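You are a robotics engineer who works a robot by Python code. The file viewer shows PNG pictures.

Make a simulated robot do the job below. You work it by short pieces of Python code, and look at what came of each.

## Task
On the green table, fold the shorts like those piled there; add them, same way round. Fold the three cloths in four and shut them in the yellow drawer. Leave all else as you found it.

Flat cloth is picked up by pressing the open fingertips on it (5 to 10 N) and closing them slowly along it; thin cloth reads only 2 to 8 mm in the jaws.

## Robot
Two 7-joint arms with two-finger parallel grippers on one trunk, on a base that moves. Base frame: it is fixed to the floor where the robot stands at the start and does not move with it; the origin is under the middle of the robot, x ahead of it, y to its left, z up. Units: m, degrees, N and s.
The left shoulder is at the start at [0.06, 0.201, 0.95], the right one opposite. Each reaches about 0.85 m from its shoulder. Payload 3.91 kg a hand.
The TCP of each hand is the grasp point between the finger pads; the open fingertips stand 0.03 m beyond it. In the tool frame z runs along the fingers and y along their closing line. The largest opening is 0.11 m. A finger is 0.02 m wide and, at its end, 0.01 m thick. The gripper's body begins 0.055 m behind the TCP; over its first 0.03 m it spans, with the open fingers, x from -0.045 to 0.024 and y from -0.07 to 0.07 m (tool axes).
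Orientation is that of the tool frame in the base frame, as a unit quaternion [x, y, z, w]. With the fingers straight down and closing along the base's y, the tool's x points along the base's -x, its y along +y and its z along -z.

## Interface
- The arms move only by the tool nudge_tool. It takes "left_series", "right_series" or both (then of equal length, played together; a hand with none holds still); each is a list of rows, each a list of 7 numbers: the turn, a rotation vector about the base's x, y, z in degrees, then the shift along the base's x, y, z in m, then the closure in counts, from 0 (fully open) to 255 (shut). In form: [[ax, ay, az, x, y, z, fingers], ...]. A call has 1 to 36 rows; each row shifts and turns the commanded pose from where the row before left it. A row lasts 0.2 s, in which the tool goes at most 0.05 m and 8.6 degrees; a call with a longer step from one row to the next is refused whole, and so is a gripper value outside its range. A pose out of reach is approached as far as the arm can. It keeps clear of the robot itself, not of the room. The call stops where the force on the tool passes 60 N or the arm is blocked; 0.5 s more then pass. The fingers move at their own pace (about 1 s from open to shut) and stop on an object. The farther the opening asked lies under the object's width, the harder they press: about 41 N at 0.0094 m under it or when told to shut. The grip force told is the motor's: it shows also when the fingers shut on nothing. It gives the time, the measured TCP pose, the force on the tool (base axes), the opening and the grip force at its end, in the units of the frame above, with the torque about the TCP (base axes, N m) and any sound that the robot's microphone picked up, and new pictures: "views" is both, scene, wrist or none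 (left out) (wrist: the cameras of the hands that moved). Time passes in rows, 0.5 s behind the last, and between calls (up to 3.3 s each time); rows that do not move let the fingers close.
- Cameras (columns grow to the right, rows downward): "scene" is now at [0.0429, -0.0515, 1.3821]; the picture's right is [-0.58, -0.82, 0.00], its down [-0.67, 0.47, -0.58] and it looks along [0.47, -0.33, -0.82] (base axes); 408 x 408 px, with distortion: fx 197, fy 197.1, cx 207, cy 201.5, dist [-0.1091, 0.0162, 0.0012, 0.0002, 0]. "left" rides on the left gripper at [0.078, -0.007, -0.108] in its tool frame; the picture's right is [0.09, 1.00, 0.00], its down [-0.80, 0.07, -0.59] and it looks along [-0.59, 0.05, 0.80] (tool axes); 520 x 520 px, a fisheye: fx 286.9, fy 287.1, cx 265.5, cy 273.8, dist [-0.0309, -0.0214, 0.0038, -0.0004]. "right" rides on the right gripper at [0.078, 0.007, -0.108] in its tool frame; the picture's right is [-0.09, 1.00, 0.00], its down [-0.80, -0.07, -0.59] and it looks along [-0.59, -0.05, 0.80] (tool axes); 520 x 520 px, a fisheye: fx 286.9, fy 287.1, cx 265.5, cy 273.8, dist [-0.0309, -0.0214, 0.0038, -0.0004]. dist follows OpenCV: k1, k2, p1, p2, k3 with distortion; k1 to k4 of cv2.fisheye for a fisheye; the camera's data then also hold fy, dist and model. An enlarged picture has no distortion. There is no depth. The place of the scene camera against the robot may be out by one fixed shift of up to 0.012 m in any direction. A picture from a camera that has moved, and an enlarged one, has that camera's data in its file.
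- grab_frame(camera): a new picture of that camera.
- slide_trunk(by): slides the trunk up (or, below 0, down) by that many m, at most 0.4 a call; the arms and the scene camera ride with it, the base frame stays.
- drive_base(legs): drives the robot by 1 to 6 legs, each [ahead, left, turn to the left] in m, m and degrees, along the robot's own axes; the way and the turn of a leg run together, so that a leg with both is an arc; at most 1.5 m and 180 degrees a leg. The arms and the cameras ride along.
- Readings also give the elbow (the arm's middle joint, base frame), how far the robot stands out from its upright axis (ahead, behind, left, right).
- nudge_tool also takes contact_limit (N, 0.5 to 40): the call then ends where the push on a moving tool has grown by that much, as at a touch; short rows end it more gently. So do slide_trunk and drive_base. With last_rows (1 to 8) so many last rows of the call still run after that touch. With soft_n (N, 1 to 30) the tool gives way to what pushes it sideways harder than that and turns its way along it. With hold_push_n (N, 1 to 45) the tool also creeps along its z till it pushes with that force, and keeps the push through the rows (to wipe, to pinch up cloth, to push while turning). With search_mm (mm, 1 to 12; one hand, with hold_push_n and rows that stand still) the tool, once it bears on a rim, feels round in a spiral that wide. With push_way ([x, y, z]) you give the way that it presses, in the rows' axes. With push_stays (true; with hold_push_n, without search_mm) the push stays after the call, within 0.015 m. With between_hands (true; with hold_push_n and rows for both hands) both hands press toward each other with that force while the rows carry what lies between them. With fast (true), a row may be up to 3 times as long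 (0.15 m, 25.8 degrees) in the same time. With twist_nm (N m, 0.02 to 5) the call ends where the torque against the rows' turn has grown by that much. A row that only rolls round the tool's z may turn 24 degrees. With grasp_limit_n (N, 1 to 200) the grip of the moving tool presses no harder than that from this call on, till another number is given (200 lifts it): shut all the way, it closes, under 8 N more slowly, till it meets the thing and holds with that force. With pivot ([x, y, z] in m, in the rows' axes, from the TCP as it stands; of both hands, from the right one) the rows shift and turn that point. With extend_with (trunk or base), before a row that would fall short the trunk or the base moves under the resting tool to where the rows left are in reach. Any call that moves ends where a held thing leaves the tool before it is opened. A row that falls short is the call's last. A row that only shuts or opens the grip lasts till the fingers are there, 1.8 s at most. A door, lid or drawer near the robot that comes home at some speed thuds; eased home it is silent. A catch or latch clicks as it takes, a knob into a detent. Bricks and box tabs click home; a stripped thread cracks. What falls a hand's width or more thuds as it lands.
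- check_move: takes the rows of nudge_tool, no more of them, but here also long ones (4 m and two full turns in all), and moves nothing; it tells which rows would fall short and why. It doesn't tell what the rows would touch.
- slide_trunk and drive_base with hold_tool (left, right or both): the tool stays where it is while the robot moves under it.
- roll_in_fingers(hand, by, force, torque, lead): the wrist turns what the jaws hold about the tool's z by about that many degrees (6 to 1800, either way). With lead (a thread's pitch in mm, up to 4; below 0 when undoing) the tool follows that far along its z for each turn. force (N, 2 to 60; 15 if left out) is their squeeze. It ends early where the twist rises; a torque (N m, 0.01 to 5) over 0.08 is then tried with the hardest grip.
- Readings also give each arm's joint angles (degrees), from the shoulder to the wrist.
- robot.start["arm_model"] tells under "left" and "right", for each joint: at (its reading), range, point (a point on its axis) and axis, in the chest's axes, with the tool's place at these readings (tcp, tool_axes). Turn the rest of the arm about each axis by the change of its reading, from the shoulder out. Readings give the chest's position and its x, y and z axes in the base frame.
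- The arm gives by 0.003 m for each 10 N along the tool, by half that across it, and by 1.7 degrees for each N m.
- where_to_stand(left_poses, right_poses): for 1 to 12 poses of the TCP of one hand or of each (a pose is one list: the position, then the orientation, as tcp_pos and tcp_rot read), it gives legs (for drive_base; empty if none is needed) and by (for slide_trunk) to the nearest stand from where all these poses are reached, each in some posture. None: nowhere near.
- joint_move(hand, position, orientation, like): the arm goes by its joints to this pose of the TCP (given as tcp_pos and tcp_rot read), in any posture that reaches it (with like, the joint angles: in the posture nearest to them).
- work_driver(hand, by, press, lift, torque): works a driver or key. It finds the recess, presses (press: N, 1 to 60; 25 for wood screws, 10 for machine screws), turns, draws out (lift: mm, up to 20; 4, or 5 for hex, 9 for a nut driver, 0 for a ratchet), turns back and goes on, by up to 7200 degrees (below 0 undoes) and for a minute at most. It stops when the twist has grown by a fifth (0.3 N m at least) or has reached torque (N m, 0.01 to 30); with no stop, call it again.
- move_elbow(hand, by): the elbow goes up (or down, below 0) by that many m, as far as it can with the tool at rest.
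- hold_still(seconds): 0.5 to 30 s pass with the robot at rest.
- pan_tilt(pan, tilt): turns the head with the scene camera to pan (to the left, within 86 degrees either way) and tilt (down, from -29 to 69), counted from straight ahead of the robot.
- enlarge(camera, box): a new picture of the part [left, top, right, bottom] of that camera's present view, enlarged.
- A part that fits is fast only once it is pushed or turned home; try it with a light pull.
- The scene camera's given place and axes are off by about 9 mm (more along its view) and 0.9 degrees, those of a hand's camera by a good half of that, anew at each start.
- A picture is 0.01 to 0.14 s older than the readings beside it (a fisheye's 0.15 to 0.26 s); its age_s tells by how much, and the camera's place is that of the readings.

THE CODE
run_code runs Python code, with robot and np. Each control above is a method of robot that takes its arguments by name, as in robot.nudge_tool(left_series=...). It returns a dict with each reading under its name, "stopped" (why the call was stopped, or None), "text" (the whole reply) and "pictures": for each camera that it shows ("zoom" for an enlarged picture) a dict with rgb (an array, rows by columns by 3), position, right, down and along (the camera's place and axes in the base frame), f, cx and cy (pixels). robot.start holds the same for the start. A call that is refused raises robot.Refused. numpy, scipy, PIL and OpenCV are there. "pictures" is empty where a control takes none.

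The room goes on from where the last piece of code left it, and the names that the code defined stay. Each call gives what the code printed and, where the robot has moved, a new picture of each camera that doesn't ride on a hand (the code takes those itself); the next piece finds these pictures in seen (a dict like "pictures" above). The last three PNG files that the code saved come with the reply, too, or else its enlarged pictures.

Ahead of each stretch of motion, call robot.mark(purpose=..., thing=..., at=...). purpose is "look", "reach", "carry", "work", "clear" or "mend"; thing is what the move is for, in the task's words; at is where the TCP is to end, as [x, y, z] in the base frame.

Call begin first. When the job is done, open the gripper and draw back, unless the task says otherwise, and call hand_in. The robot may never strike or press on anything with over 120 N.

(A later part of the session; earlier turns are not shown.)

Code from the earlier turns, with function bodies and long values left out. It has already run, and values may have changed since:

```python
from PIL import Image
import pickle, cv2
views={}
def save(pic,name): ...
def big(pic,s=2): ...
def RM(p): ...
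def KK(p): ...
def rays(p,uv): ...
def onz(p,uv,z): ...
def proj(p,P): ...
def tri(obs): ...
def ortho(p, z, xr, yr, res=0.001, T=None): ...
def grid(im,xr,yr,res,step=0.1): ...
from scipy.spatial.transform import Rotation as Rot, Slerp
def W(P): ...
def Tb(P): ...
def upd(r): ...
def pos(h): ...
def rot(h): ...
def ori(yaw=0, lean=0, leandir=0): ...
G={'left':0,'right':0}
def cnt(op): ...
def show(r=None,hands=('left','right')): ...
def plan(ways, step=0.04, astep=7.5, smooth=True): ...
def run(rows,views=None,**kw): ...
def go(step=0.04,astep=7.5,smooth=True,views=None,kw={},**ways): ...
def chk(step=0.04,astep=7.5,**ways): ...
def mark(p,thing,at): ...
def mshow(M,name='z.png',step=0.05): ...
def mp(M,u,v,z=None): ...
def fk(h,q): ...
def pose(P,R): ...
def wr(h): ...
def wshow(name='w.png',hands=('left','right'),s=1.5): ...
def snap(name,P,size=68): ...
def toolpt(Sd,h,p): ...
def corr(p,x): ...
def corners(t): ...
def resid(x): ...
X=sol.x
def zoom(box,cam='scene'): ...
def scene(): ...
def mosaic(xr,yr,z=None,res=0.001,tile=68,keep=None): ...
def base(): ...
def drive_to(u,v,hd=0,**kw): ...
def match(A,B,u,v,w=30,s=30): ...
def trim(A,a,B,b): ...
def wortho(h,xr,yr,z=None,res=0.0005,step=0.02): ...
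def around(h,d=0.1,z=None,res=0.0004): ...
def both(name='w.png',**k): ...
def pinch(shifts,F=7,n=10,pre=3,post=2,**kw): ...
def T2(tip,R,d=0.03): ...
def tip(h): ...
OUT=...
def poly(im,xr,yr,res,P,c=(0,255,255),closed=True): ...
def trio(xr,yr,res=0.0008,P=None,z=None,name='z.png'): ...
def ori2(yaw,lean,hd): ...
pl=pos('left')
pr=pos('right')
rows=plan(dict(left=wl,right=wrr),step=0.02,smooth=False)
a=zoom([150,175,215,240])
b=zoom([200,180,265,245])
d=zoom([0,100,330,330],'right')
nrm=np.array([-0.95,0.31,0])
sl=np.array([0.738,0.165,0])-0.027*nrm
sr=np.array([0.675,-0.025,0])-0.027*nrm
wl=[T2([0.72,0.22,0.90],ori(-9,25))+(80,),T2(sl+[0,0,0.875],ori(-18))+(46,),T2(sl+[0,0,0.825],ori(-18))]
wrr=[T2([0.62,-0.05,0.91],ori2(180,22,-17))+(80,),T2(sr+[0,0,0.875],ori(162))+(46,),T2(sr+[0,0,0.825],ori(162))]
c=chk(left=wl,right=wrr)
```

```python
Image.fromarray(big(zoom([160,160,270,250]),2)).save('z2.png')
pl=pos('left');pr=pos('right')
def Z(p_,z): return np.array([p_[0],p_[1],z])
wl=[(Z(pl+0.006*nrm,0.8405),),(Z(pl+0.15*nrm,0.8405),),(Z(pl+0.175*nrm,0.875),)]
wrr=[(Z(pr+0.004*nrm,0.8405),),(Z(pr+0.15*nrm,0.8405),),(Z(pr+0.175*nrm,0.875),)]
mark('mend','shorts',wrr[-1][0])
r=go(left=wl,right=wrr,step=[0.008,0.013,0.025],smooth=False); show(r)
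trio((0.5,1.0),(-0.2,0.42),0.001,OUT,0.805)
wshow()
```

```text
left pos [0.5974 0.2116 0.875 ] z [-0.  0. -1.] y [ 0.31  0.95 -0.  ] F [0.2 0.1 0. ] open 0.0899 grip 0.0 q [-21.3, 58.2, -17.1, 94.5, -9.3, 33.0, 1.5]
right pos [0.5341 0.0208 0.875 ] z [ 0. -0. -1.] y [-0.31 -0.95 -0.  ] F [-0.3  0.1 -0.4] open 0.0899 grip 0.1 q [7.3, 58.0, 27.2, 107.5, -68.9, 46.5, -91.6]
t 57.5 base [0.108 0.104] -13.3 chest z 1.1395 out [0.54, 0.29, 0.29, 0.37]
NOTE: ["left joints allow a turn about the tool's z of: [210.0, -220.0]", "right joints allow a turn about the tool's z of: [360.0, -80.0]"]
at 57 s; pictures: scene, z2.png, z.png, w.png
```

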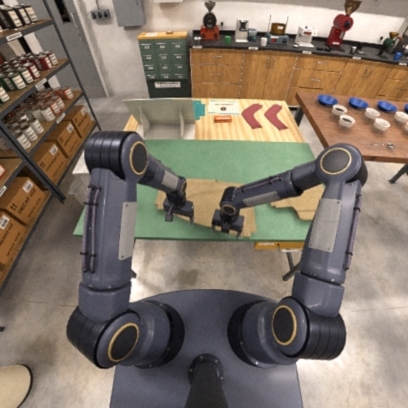

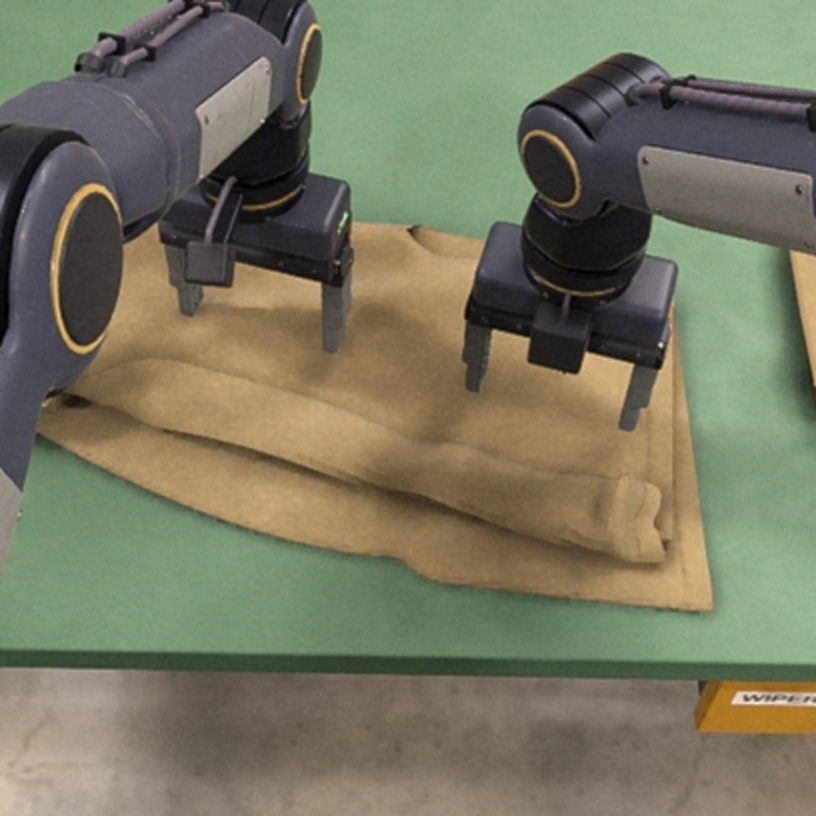

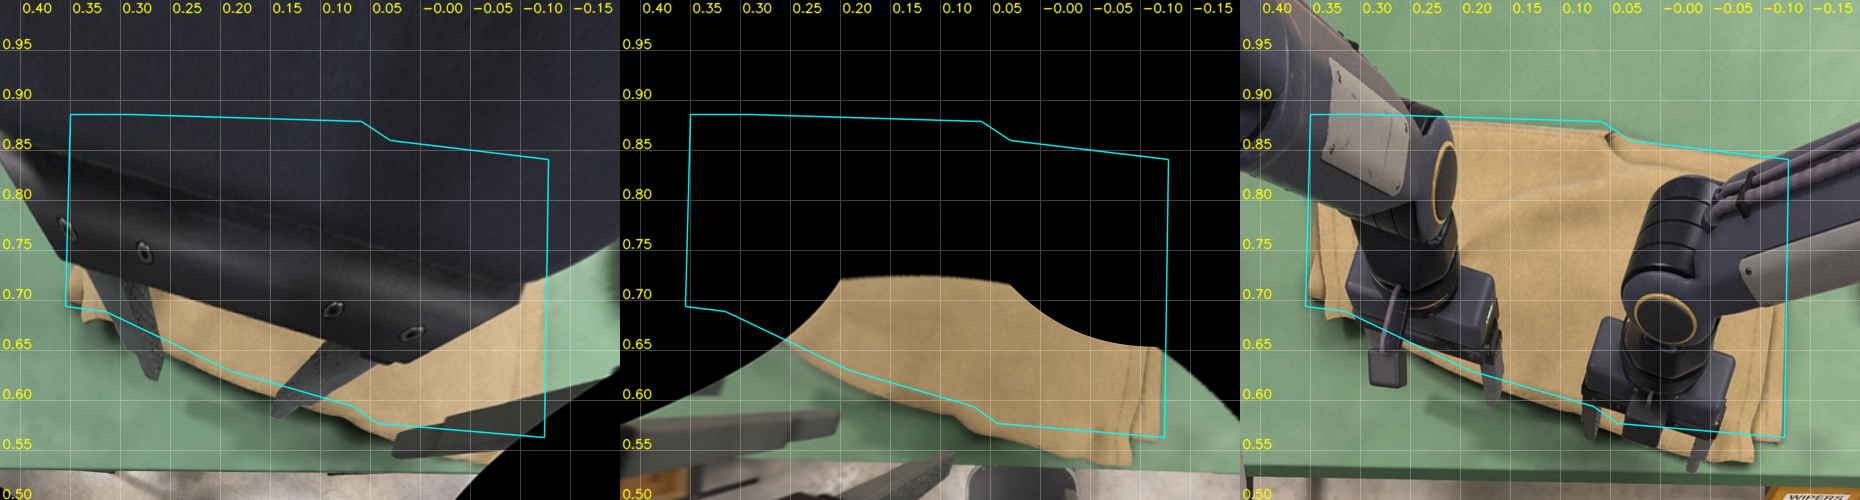

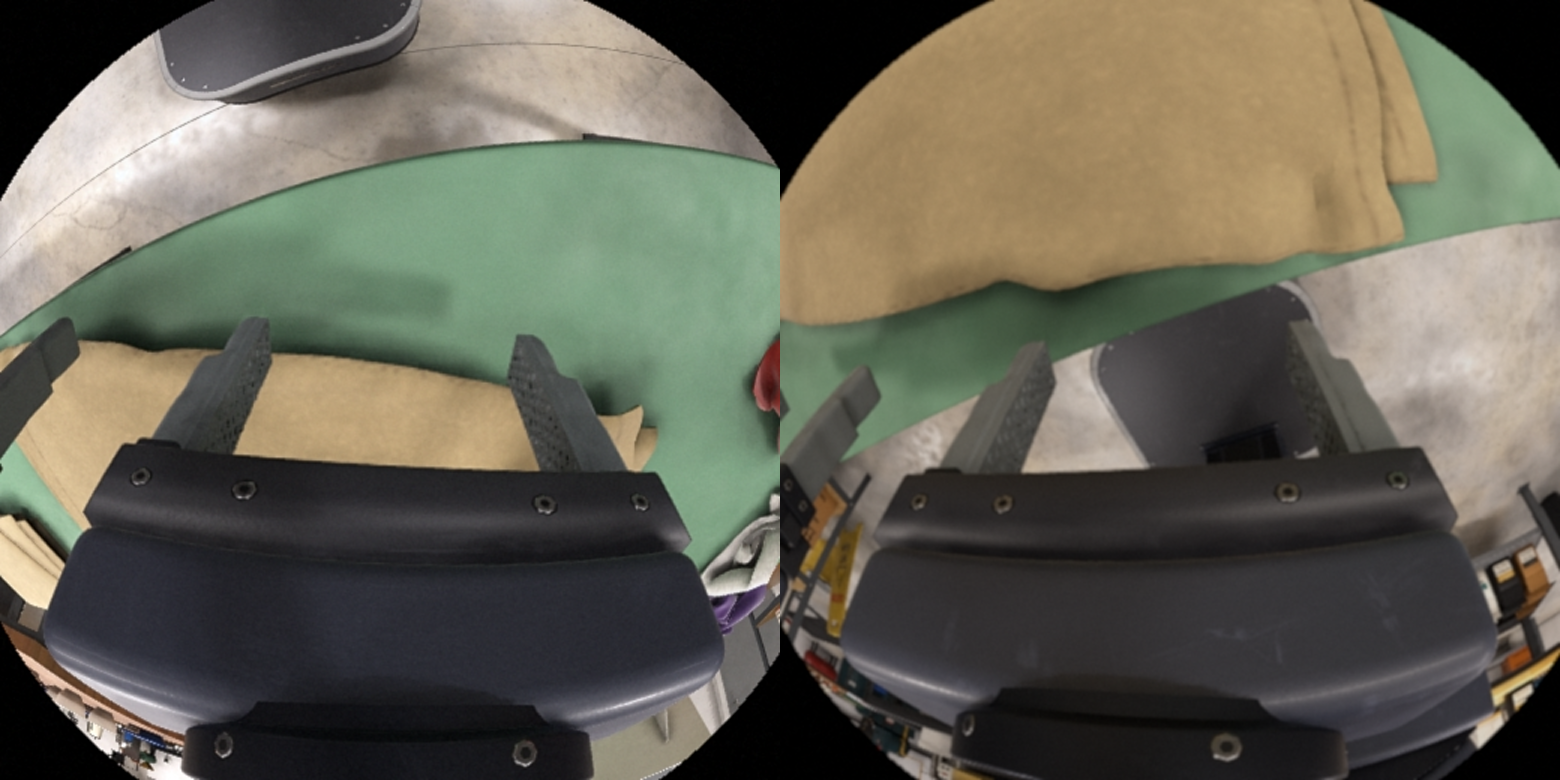

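```python
wl=[([0.58,0.27,0.93],ori(-20)),([0.52,0.40,0.98],ori(-25),cnt(0.07))]; wrr=[([0.54,-0.04,0.93],ori(160)),([0.54,-0.20,0.98],ori(155),cnt(0.07))]
mark('clear','shorts',wrr[-1][0])
r=go(left=wl,right=wrr); show(r)
M=mosaic((0.5,0.98),(-0.25,0.45),0.808,0.0005,keep='last'); poly(M['im'],M['xr'],M['yr'],M['res'],OUT); mshow(M)
```

```text
left pos [0.5206 0.3993 0.9804] z [ 0. -0. -1.] y [0.42 0.91 0.  ] F [ 0.1 -0.2  0.1] open 0.0699 grip 0.0 q [-4.2, 26.9, -19.6, 111.7, -17.1, 39.2, -25.1]
right pos [ 0.5401 -0.1991  0.9796] z [-0.  0. -1.] y [-0.42 -0.91 -0.  ] F [-0.5  0.3 -0.4] open 0.0699 grip 0.0 q [40.1, 32.4, 36.2, 107.3, -49.5, 54.3, -130.8]
t 59.9 base [0.108 0.104] -13.3 chest z 1.14 out [0.52, 0.29, 0.36, 0.49]
NOTE: ["left joints allow a turn about the tool's z of: [170.0, -260.0]", "right joints allow a turn about the tool's z of: [360.0, -50.0]"]
at 60 s; pictures: scene, z.png
```

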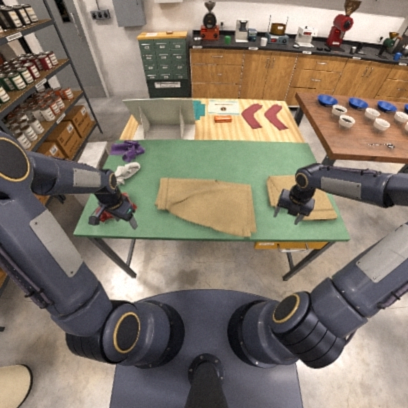

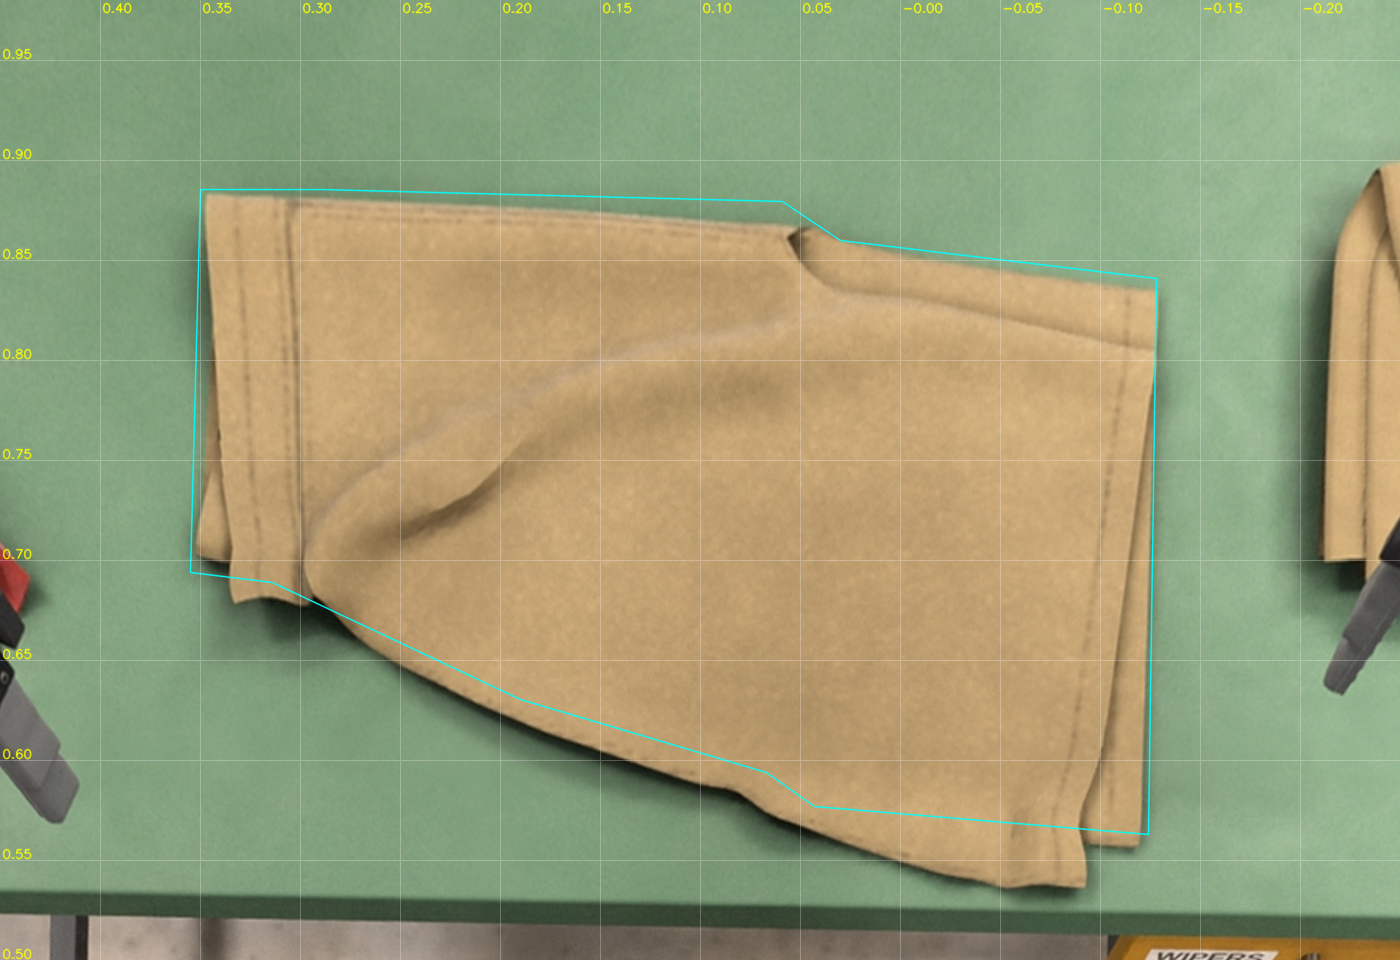

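```python
mark('reach','shorts',[0.80,0.0,0.98])
r=drive_to(0.33,0.06,30); show(r)
def tilt(R,deg,toward):  # lean the fingers by deg toward a heading
    a=np.radians(toward); return Rot.from_rotvec(np.array([np.sin(a),-np.cos(a),0])*np.radians(deg))*R
RL=tilt(ori(0,10,0),4,-90); RR=tilt(ori(180,4,180),4,-90)
wl=[T2([0.70,0.36,0.90],RL)+(cnt(0.06),),T2([0.719,0.308,0.835],RL)]
wrr=[T2([0.86,0.22,0.90],RR)+(cnt(0.06),),T2([0.861,0.306,0.835],RR)]
print(chk(left=wl,right=wrr))
```

```text
left pos [0.5411 0.5772 0.9797] z [ 0.  0. -1.] y [-0.09  1.    0.  ] F [0.1 0.1 0.1] open 0.0699 grip 0.2 q [-4.2, 26.9, -19.6, 111.8, -17.1, 39.1, -25.1]
right pos [0.8555 0.0677 0.9796] z [-0.01 -0.   -1.  ] y [ 0.09 -1.    0.  ] F [-0.2 -0.1  0. ] open 0.0699 grip 0.1 q [40.1, 32.4, 36.2, 107.3, -49.5, 54.3, -130.8]
t 62.1 base [0.332 0.116] 16.6 chest z 1.14 out [0.53, 0.29, 0.36, 0.49]
every row is in reach
at 62 s; pictures: scene
```

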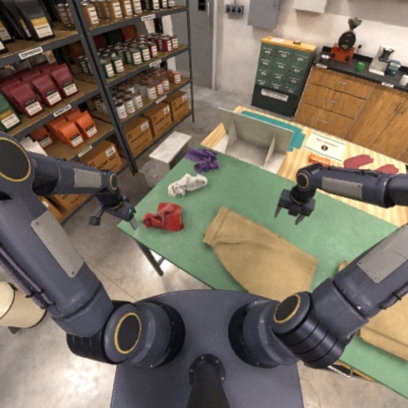

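```python
def drive_to(u,v,hd=0,**kw):
    (bu,bv),a=base(); t=hd-a
    if abs(t)<1.5: t=0
    d=Rot.from_euler('z',-a-t/2,degrees=True).apply([u-bu,v-bv,0])/np.sinc(t/360)
    return upd(robot.drive_base(legs=[[float(d[0]),float(d[1]),float(t)]],**kw))
mark('reach','shorts',wrr[-1][0])
r=go(left=wl,right=wrr,step=[0.04,0.03]); show(r)
both(z=0.806)
```

```text
left pos [0.714  0.3091 0.8642] z [ 0.17 -0.07 -0.98] y [ 0.    1.   -0.07] F [-0.   0.1  0. ] open 0.0602 grip 0.1 q [-34.7, 61.8, -12.5, 103.9, -9.4, 14.7, 7.1]
right pos [0.8629 0.3075 0.8648] z [-0.07 -0.07 -1.  ] y [ 0.01 -1.    0.07] F [-0.2  0.1 -0.3] open 0.061 grip 0.0 q [7.2, 71.0, 28.3, 71.0, -55.0, 64.1, -108.7]
t 64.9 base [0.332 0.116] 16.6 chest z 1.1403 out [0.66, 0.29, 0.3, 0.36]
NOTE: ["left joints allow a turn about the tool's z of: [230.0, -230.0]", "right joints allow a turn about the tool's z of: [330.0, -70.0]"]
at 65 s; pictures: scene, w.png
```

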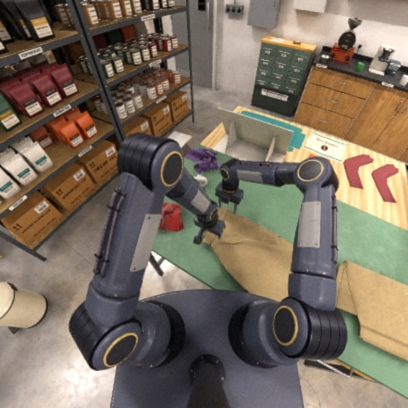

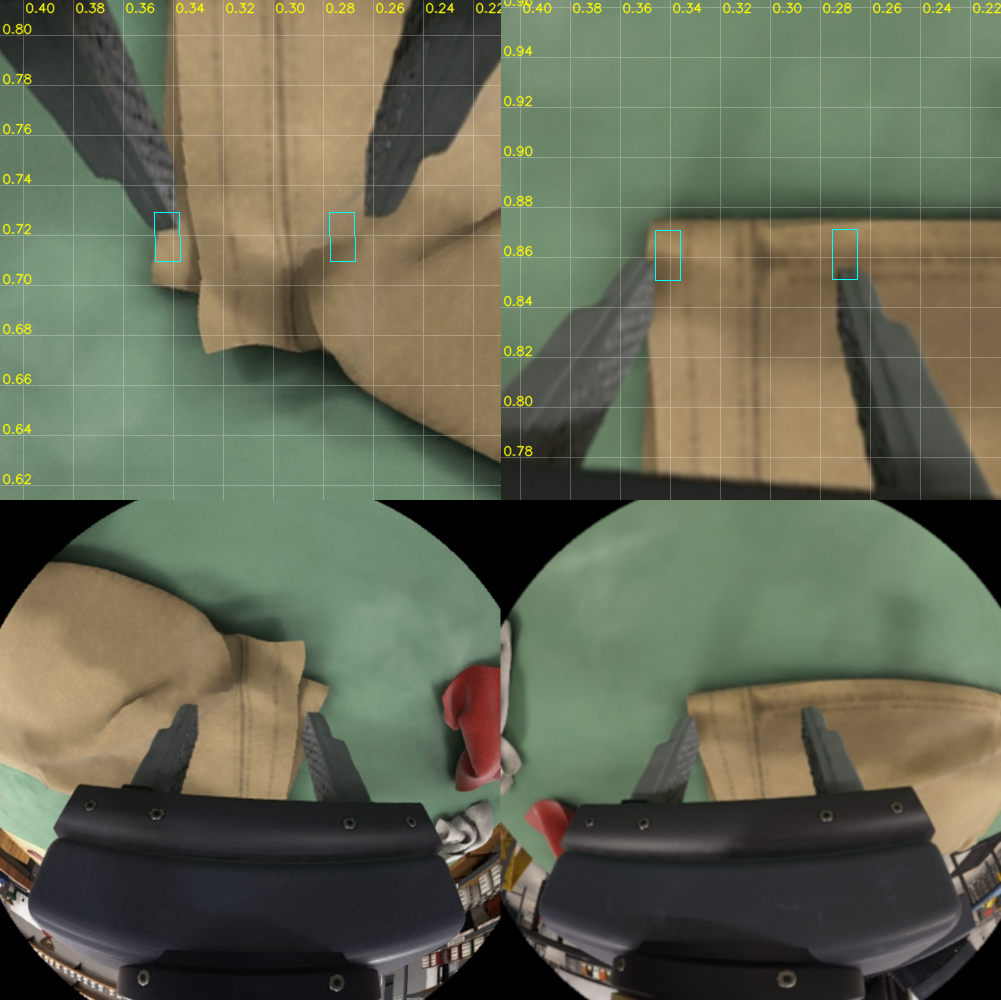

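```python
wl=[T2([0.715,0.305,0.815],RL),T2([0.715,0.305,0.798],RL)]; wrr=[T2([0.855,0.305,0.815],RR),T2([0.855,0.305,0.798],RR)]
mark('reach','shorts',wrr[-1][0])
r=go(left=wl,right=wrr,step=[0.01,0.004],smooth=False,kw=dict(contact_limit=3)); show(r); print(tip('left'),tip('right'))
def pinch2(spec,F=7,n=10,pre=3,post=3,**kw):
    # spec: hand -> (shift, rotvec in degrees), both spread over the closing
    rows={}
    for h,(s,rv) in spec.items():
        g0=G[h]; d=list(map(float,W(np.array(s,float)/n))); a=list(map(float,W(np.array(rv,float)/n)))
        rows[h]=[[0,0,0,0,0,0,g0]]*pre+[[*a,*d,float(round(g0+(255-g0)*(i+1)/n))] for i in range(n)]+[[0,0,0,0,0,0,255.]]*post
    return run(rows,hold_push_n=F,**kw)
mark('work','shorts',pos('right')+[0,-0.02,0])
r=pinch2({'left':([0,-0.02,0],[-4,0,0]),'right':([0,-0.02,0],[-4,0,0])},F=8,n=12,push_way=[0,0,-1]); show(r); print(tip('left'),tip('right'))
wshow()
```

```text
STOPPED: stopped in row 8 (right hand): the force on the tool changed by as much as was asked; the commanded pose now lies on the row's line, as far along as the tool got
left pos [0.7094 0.308  0.8369] z [ 0.17 -0.07 -0.98] y [-0.    1.   -0.07] F [ 0.5 -0.3  1.6] open 0.0602 grip 0.1 q [-34.0, 65.8, -12.8, 103.6, -9.4, 10.9, 7.2]
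right pos [0.8568 0.307  0.8372] z [-0.07 -0.07 -1.  ] y [-0.   -1.    0.07] F [-0.7  0.5  1.2] open 0.0608 grip 0.2 q [7.3, 73.7, 26.8, 71.0, -56.0, 61.1, -107.3]
t 67.1 base [0.332 0.116] 16.6 chest z 1.1402 out [0.65, 0.29, 0.3, 0.35]
NOTE: ["left joints allow a turn about the tool's z of: [230.0, -230.0]", "right joints allow a turn about the tool's z of: [330.0, -70.0]", "stopped in row 8 (right hand): the force on the tool changed by as much as was asked; the commanded pose now lies on the row's line, as far along as the tool got"]
[0.71457623 0.30599667 0.80741972] [0.85462145 0.30499943 0.80734658]
left pos [0.7101 0.2888 0.8356] z [ 0.18 -0.13 -0.98] y [-0.    0.99 -0.13] F [1.9 2.6 8.9] open 0.0076 grip 38.8 q [-32.0, 66.1, -9.2, 103.5, -8.7, 10.0, 6.8]
right pos [0.8564 0.2893 0.8354] z [-0.06 -0.13 -0.99] y [-0.   -0.99  0.13] F [-2.   2.6  7.4] open 0.0103 grip 40.3 q [6.8, 73.2, 24.8, 71.9, -56.4, 63.1, -106.7]
t 71.1 base [0.332 0.116] 16.6 chest z 1.1404 out [0.65, 0.29, 0.3, 0.35]
NOTE: ["left joints allow a turn about the tool's z of: [230.0, -230.0]", "right joints allow a turn about the tool's z of: [330.0, -70.0]"]
[0.71551931 0.28492286 0.8063405 ] [0.8544735  0.28530515 0.80573404]
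at 71 s; pictures: scene, w.png
```

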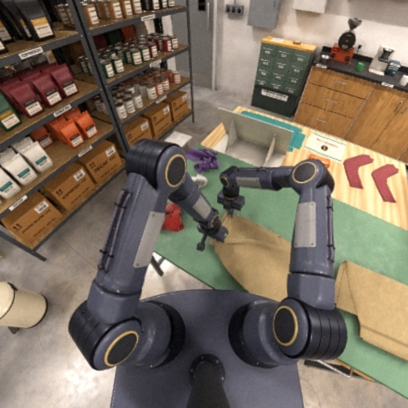

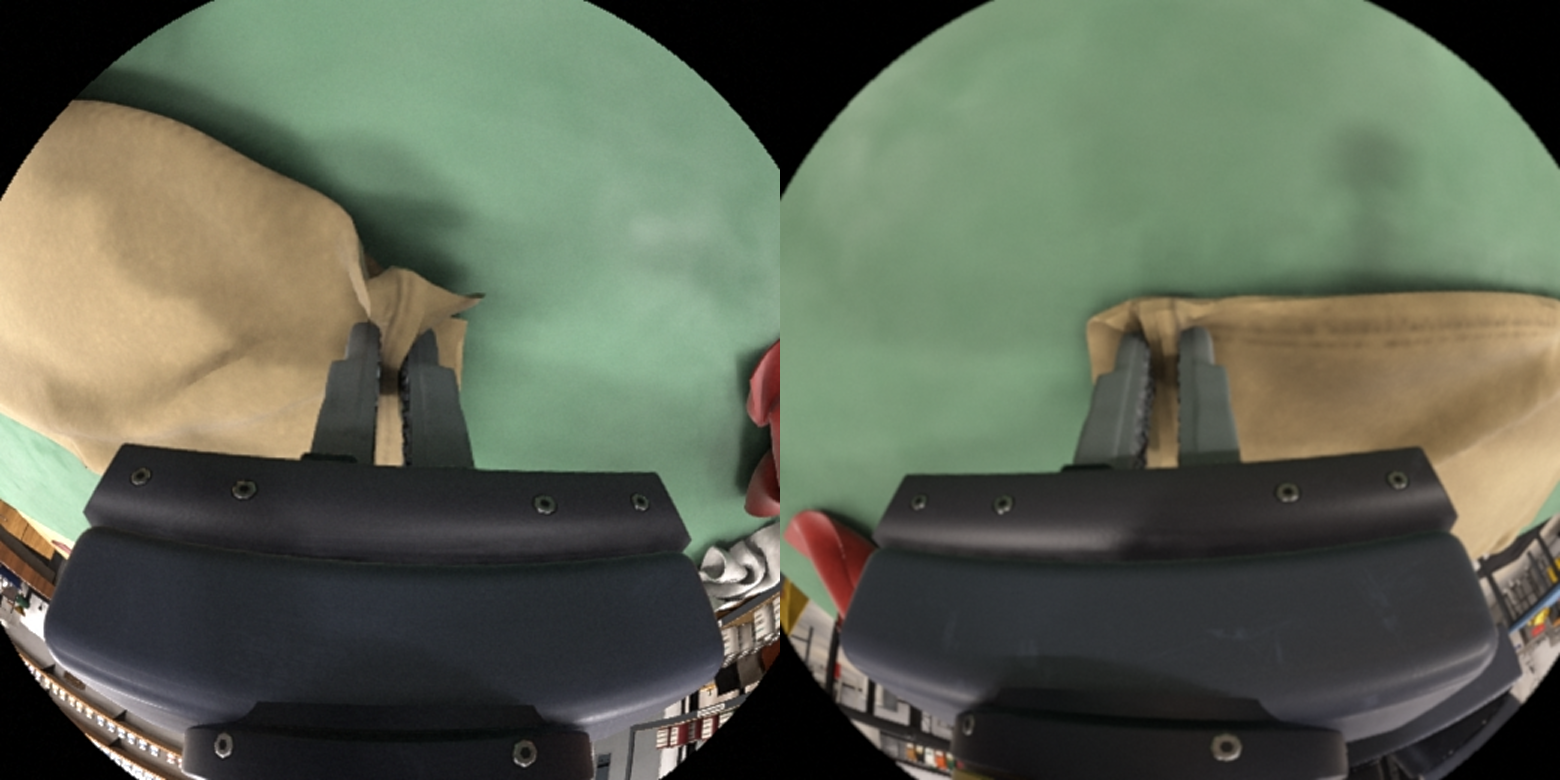

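```python
def bi(c,hd,lean=0,sep=0.142):
    # both tips round the midpoint c; hd = heading of the line left->right; lean of the fingers toward hd-90
    Rz=Rot.from_euler('z',hd,degrees=True); e=Rz.apply([1,0,0]); c=np.array(c,float)
    return (T2(c-e*sep/2,Rz*tilt(ori(0,10,0),lean,-90)),T2(c+e*sep/2,Rz*tilt(ori(180,4,180),lean,-90)))
def biw(L):
    a=[bi(*x) for x in L]; return dict(left=[x[0] for x in a],right=[x[1] for x in a])
w=biw([([0.785,0.283,0.83],0,8),([0.785,0.25,0.95],0,8)])
mark('carry','shorts',w['right'][-1][0])
r=go(step=0.025,**w); show(r)
wshow()
sc=scene(); u,v=proj(sc,W([0.78,0.17,0.87]))[0]
Image.fromarray(big(zoom([u-60,v-60,u+60,v+60]),2)).save('z.png')
```

```text
left pos [0.709  0.253  0.9752] z [ 0.17 -0.14 -0.98] y [-0.01  0.99 -0.15] F [ 3.9 -0.3 -1. ] open 0.0076 grip 38.7 q [-41.8, 47.0, -8.3, 105.8, -6.3, 28.6, 11.8]
right pos [0.8572 0.2521 0.9753] z [-0.08 -0.15 -0.99] y [-0.   -0.99  0.15] F [-4.4  0.4 -1.1] open 0.0103 grip 39.8 q [8.1, 54.4, 29.7, 80.1, -48.2, 74.2, -110.8]
t 72.8 base [0.332 0.116] 16.6 chest z 1.1403 out [0.63, 0.29, 0.3, 0.39]
NOTE: ["left joints allow a turn about the tool's z of: [230.0, -220.0]", "right joints allow a turn about the tool's z of: [330.0, -70.0]"]
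at 73 s; pictures: scene, w.png, z.png
```

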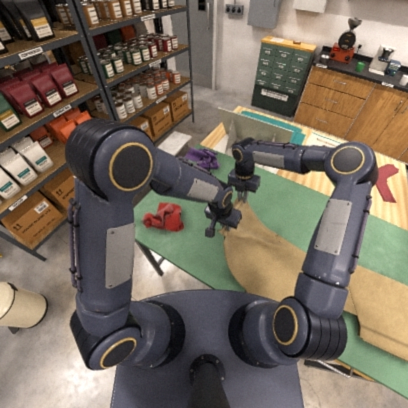

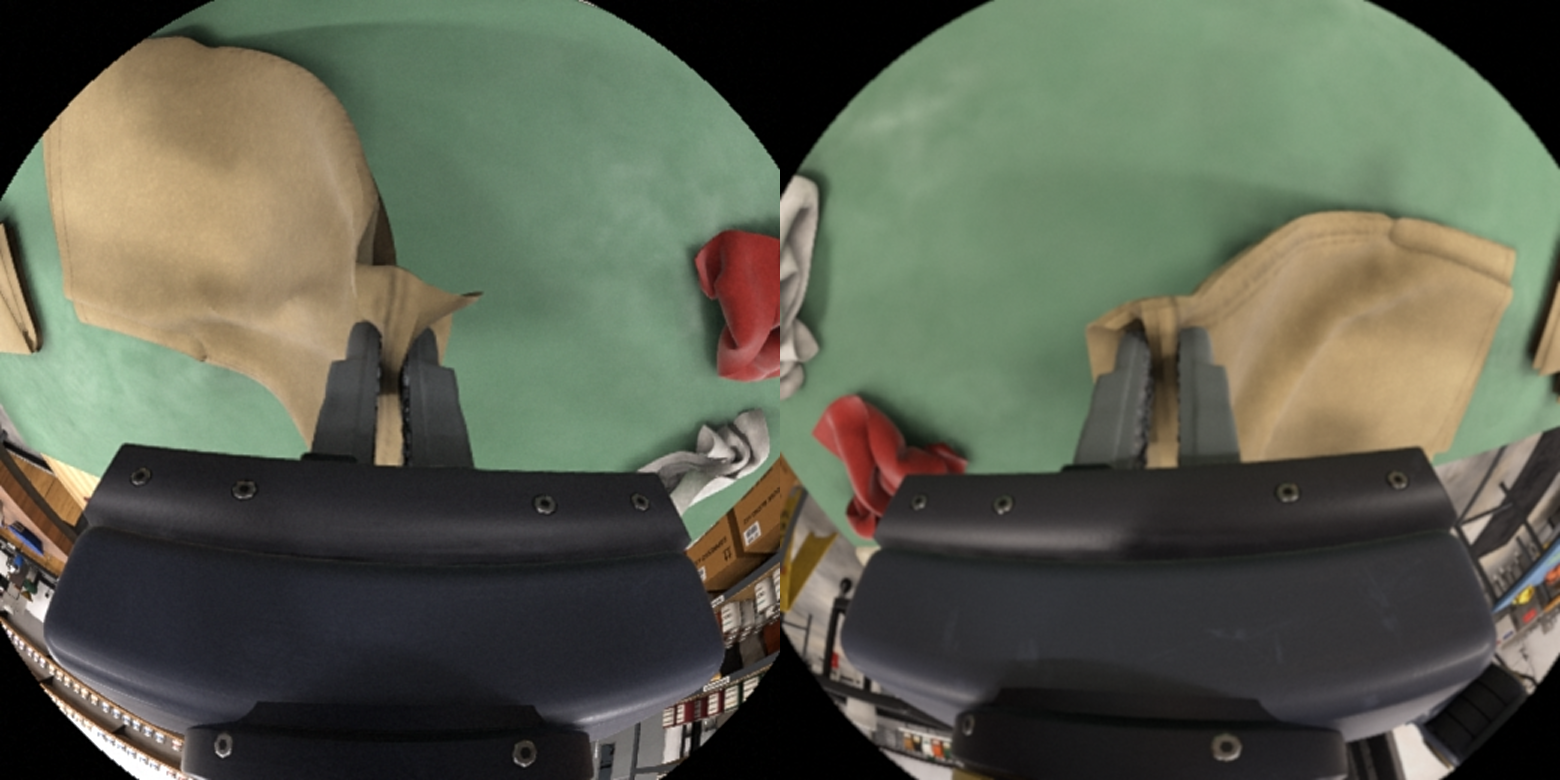

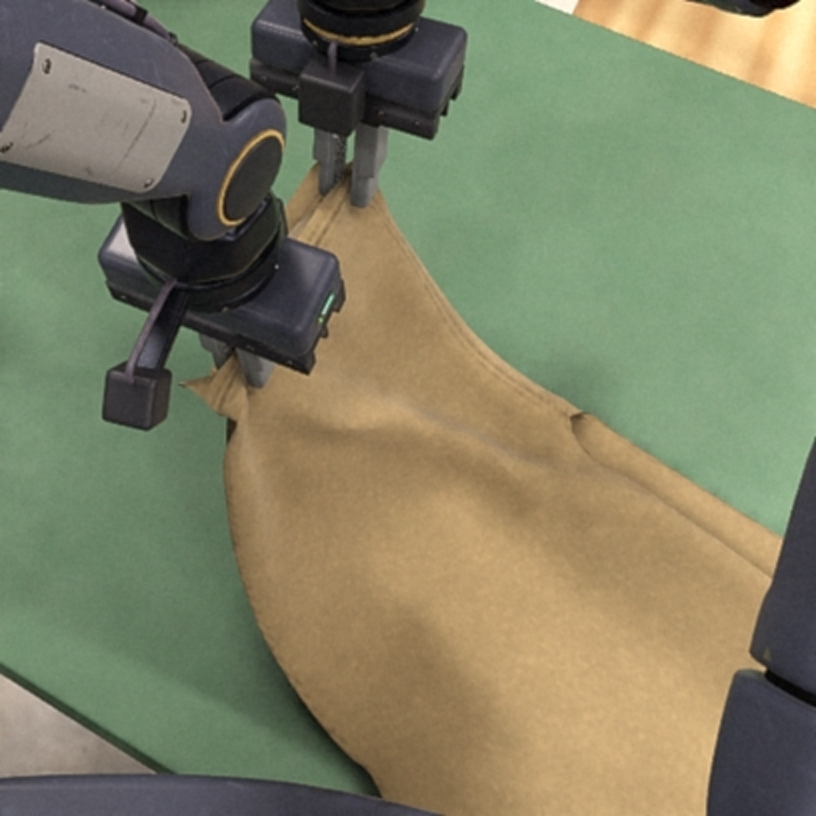

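```python
w=biw([([0.785,0.21,1.08],0,4,0.138),([0.785,0.19,1.20],-10,0,0.138),([0.783,0.21,1.27],-35,-5,0.138),([0.78,0.235,1.28],-57,-10,0.138)])
c=chk(step=0.03,astep=5,**w); print(c)
if c.startswith('every'):
    mark('carry','shorts',w['right'][-1][0])
    r=go(step=0.03,astep=5,**w); show(r)
    wshow()
```

```text
every row is in reach
left pos [0.7358 0.2947 1.3101] z [ 0.23 -0.06 -0.97] y [0.83 0.53 0.17] F [ 1.1 -1.  -1.6] open 0.007 grip 35.8 q [-43.0, 28.9, 1.4, 65.2, -15.3, 86.0, -44.7]
right pos [0.8167 0.1729 1.3092] z [ 0.11  0.15 -0.98] y [-0.83 -0.54 -0.18] F [-1.5  0.9 -0.4] open 0.01 grip 39.1 q [8.4, 12.1, 34.6, 76.2, -25.4, 91.2, -70.8]
t 77.6 base [0.332 0.116] 16.6 chest z 1.1401 out [0.5, 0.29, 0.3, 0.4]
NOTE: ["left joints allow a turn about the tool's z of: [140.0, -260.0]", "right joints allow a turn about the tool's z of: [250.0, -120.0]"]
at 78 s; pictures: scene, w.png
```

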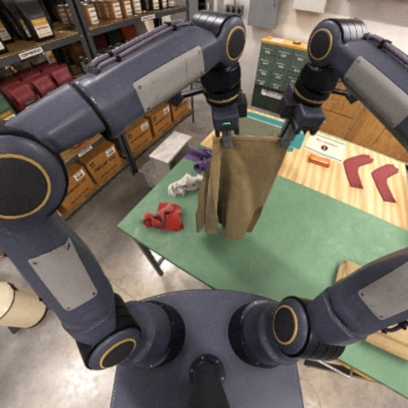

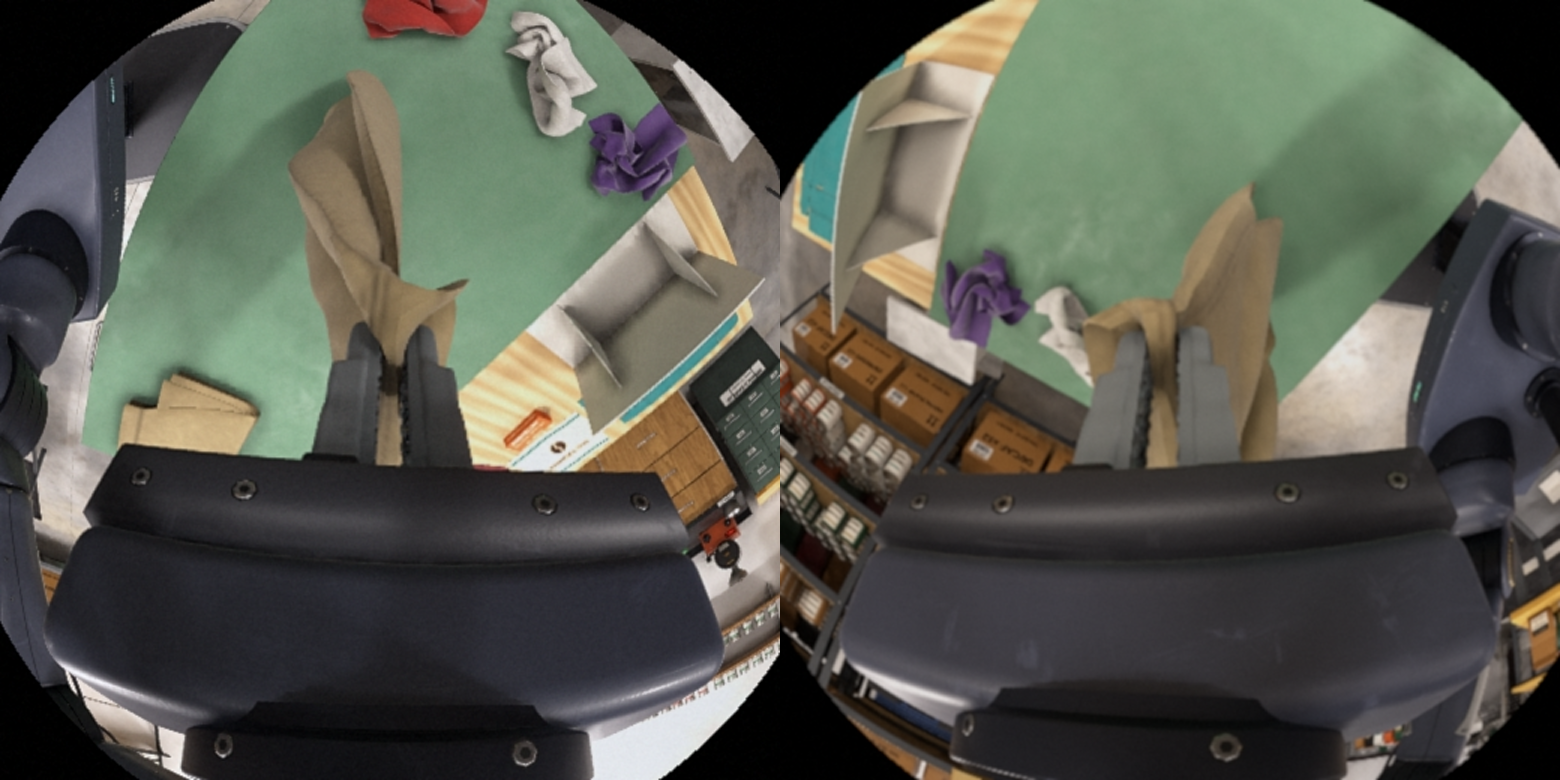

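```python
a=zoom([175,125,305,255]); b=zoom([150,20,330,230],'left')
Image.fromarray(np.hstack([big(a,2.5),cv2.resize(b['rgb'],(1020,1020))])).save('z.png')
```

```text
at 81 s; pictures: none, as the robot has not moved
```

View /workdir/runs/start0/z.png

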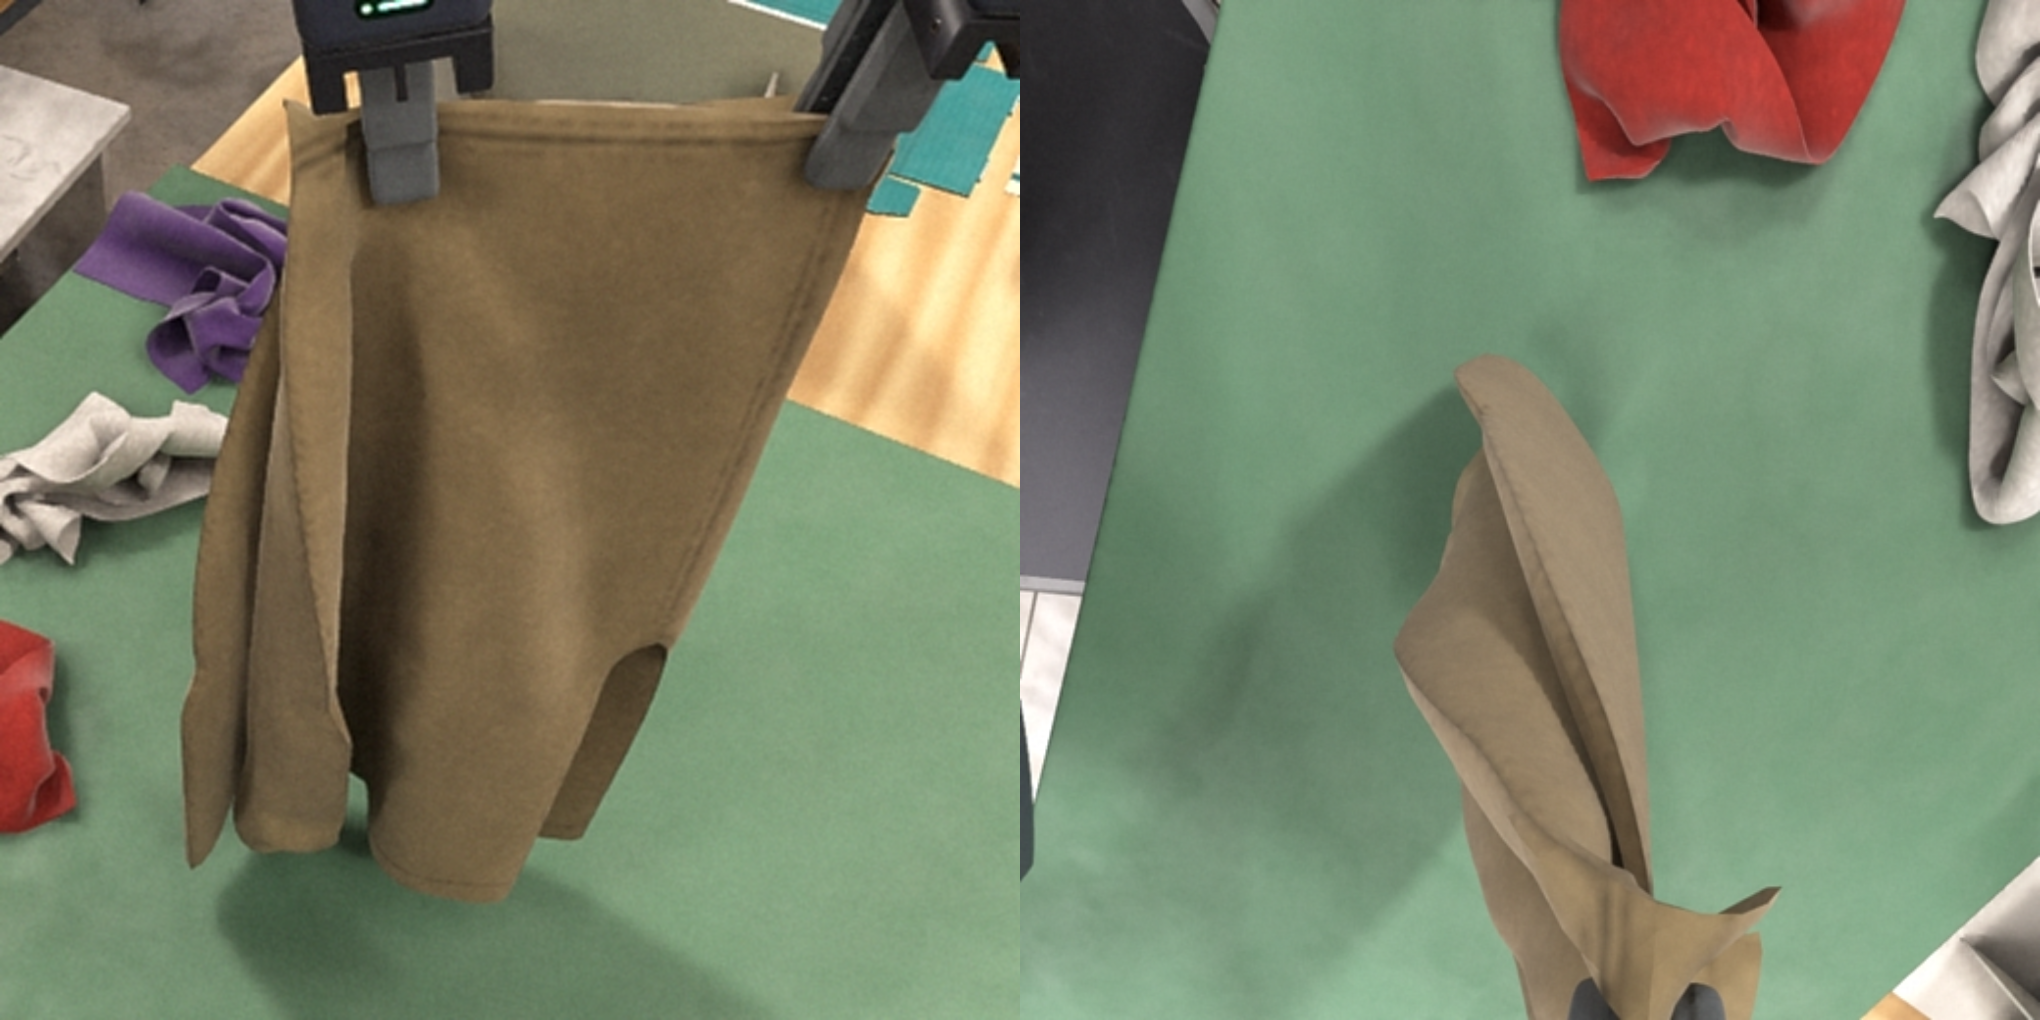

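```python
P,e=tri([(a,(195/2.5,866/2.5)),(b,(450*520/1020,372*520/1020))]); print(Tb(P),e)
c=wr('right'); 
P,e=tri([(a,(582/2.5,838/2.5)),(c,((1252-780)/1.5,183/1.5))]); print(Tb(P),e)
P,e=tri([(a,(512/2.5,897/2.5)),(c,((1283-780)/1.5,220/1.5))]); print(Tb(P),e)
print(tip('left'),tip('right'))
```

```text
[0.67049452 0.33951294 0.85756011] [0.002653702429150588, 0.0026537024291505896]
[0.79565261 0.16970874 0.85178544] [0.005830691665844799, 0.0058306916658448504]
[0.73798022 0.18808152 0.86481891] [0.005863206604429397, 0.005863206604429426]
[0.74281577 0.29306427 1.28097161] [0.8200616  0.17737751 1.27972283]
at 82 s; pictures: none, as the robot has not moved
```

```python
s2=corr(views['s2'],X[:6])
print(Tb(onz(s2,[(275,291),(124,288)],0)).round(3))
print(Tb(onz(s2,[(285,286),(114,282)],0.15)).round(3))
mark('carry','shorts',[0.667,-0.42,1.31])
r=drive_to(0.22,-0.235,0); show(r); print(tip('left'),tip('right'))
def zat(P,size=130,s=2,name='z.png'):
    u,v=proj(scene(),W(P))[0]; u=np.clip(u-size/2,0,408-size); v=np.clip(v-size/2,0,408-size)
    q=zoom([u,v,u+size,v+size]); views['z']=q
    if name: Image.fromarray(big(q,s)).save(name)
    return q
zat([0.68,-0.35,1.0],170)
```

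```text
[[ 0.546 -0.504  0.   ]
 [ 0.572  0.661  0.   ]]
[[ 0.548 -0.533  0.15 ]
 [ 0.579  0.684  0.15 ]]
left pos [ 0.6544 -0.2956  1.3101] z [ 0.17 -0.16 -0.97] y [0.99 0.03 0.17] F [ 0.3 -1.6 -1.7] open 0.0067 grip 35.2 q [-43.1, 28.8, 1.4, 65.4, -15.3, 86.0, -44.5]
right pos [ 0.6605 -0.4422  1.3096] z [ 0.17  0.07 -0.98] y [-0.98 -0.03 -0.17] F [-1.1  1.  -0.4] open 0.0097 grip 38.3 q [8.5, 12.0, 34.6, 76.3, -25.3, 91.2, -70.9]
t 84.3 base [ 0.215 -0.238] -14.7 chest z 1.1401 out [0.5, 0.29, 0.3, 0.4]
[ 0.65954169 -0.30052504  1.28095861] [ 0.66565633 -0.44016001  1.28012156]
at 85 s; pictures: scene, z.png
```

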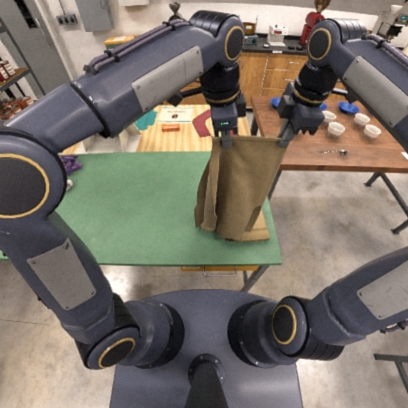

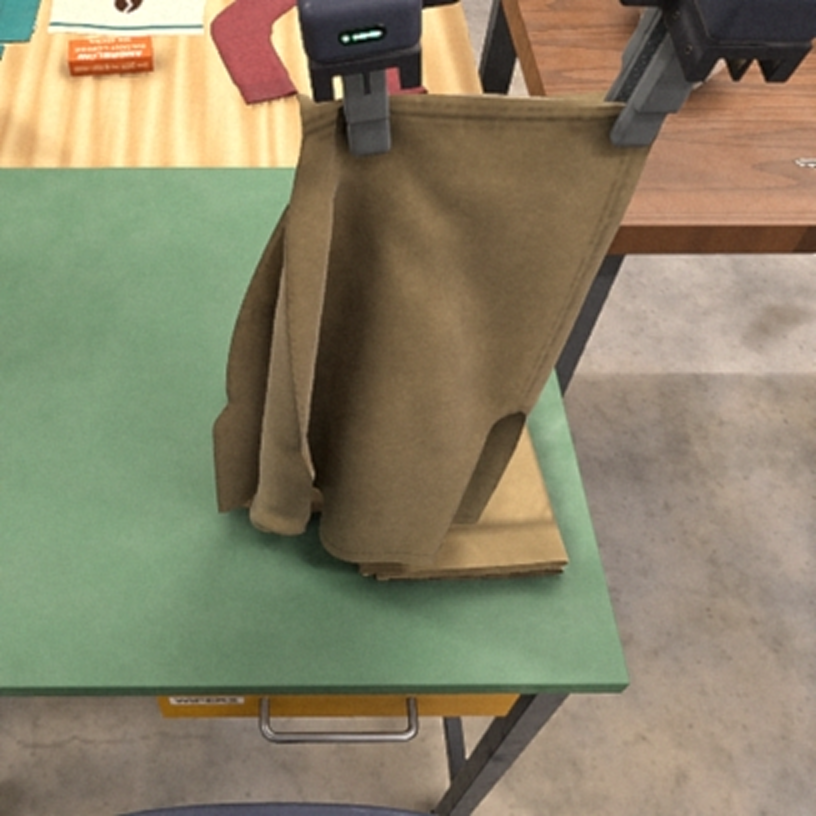

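```python
w=biw([([0.72,-0.378,1.272],-87,-10,0.138),([0.728,-0.395,1.243],-87,-10,0.138),([0.755,-0.428,1.22],-87,-14,0.138),([0.81,-0.428,1.17],-87,-22,0.138),([0.875,-0.415,1.108],-87,-32,0.138)])
c=chk(step=0.02,astep=5,**w); print(c)
if c.startswith('every'):
    mark('carry','shorts',w['right'][-1][0])
    r=go(step=0.02,astep=5,**w); show(r)
    zat([0.78,-0.37,0.9],120)
    wshow()
```

```text
every row is in reach
left pos [ 0.8559 -0.3409  1.1325] z [ 0.53 -0.15 -0.84] y [0.85 0.04 0.53] F [-0.  -0.4 -0.9] open 0.0065 grip 33.8 q [-35.9, 54.6, -6.5, 60.3, -28.3, 45.9, -44.9]
right pos [ 0.8634 -0.4862  1.133 ] z [ 0.52  0.1  -0.85] y [-0.85 -0.05 -0.53] F [-1.3 -0.6  0.5] open 0.0097 grip 37.9 q [15.2, 36.0, 26.2, 75.7, -40.2, 44.9, -76.4]
t 92.5 base [ 0.215 -0.238] -14.7 chest z 1.1401 out [0.68, 0.29, 0.3, 0.42]
NOTE: ["left joints allow a turn about the tool's z of: [140.0, -250.0]", "right joints allow a turn about the tool's z of: [310.0, -110.0]"]
at 93 s; pictures: scene, z.png, w.png
```

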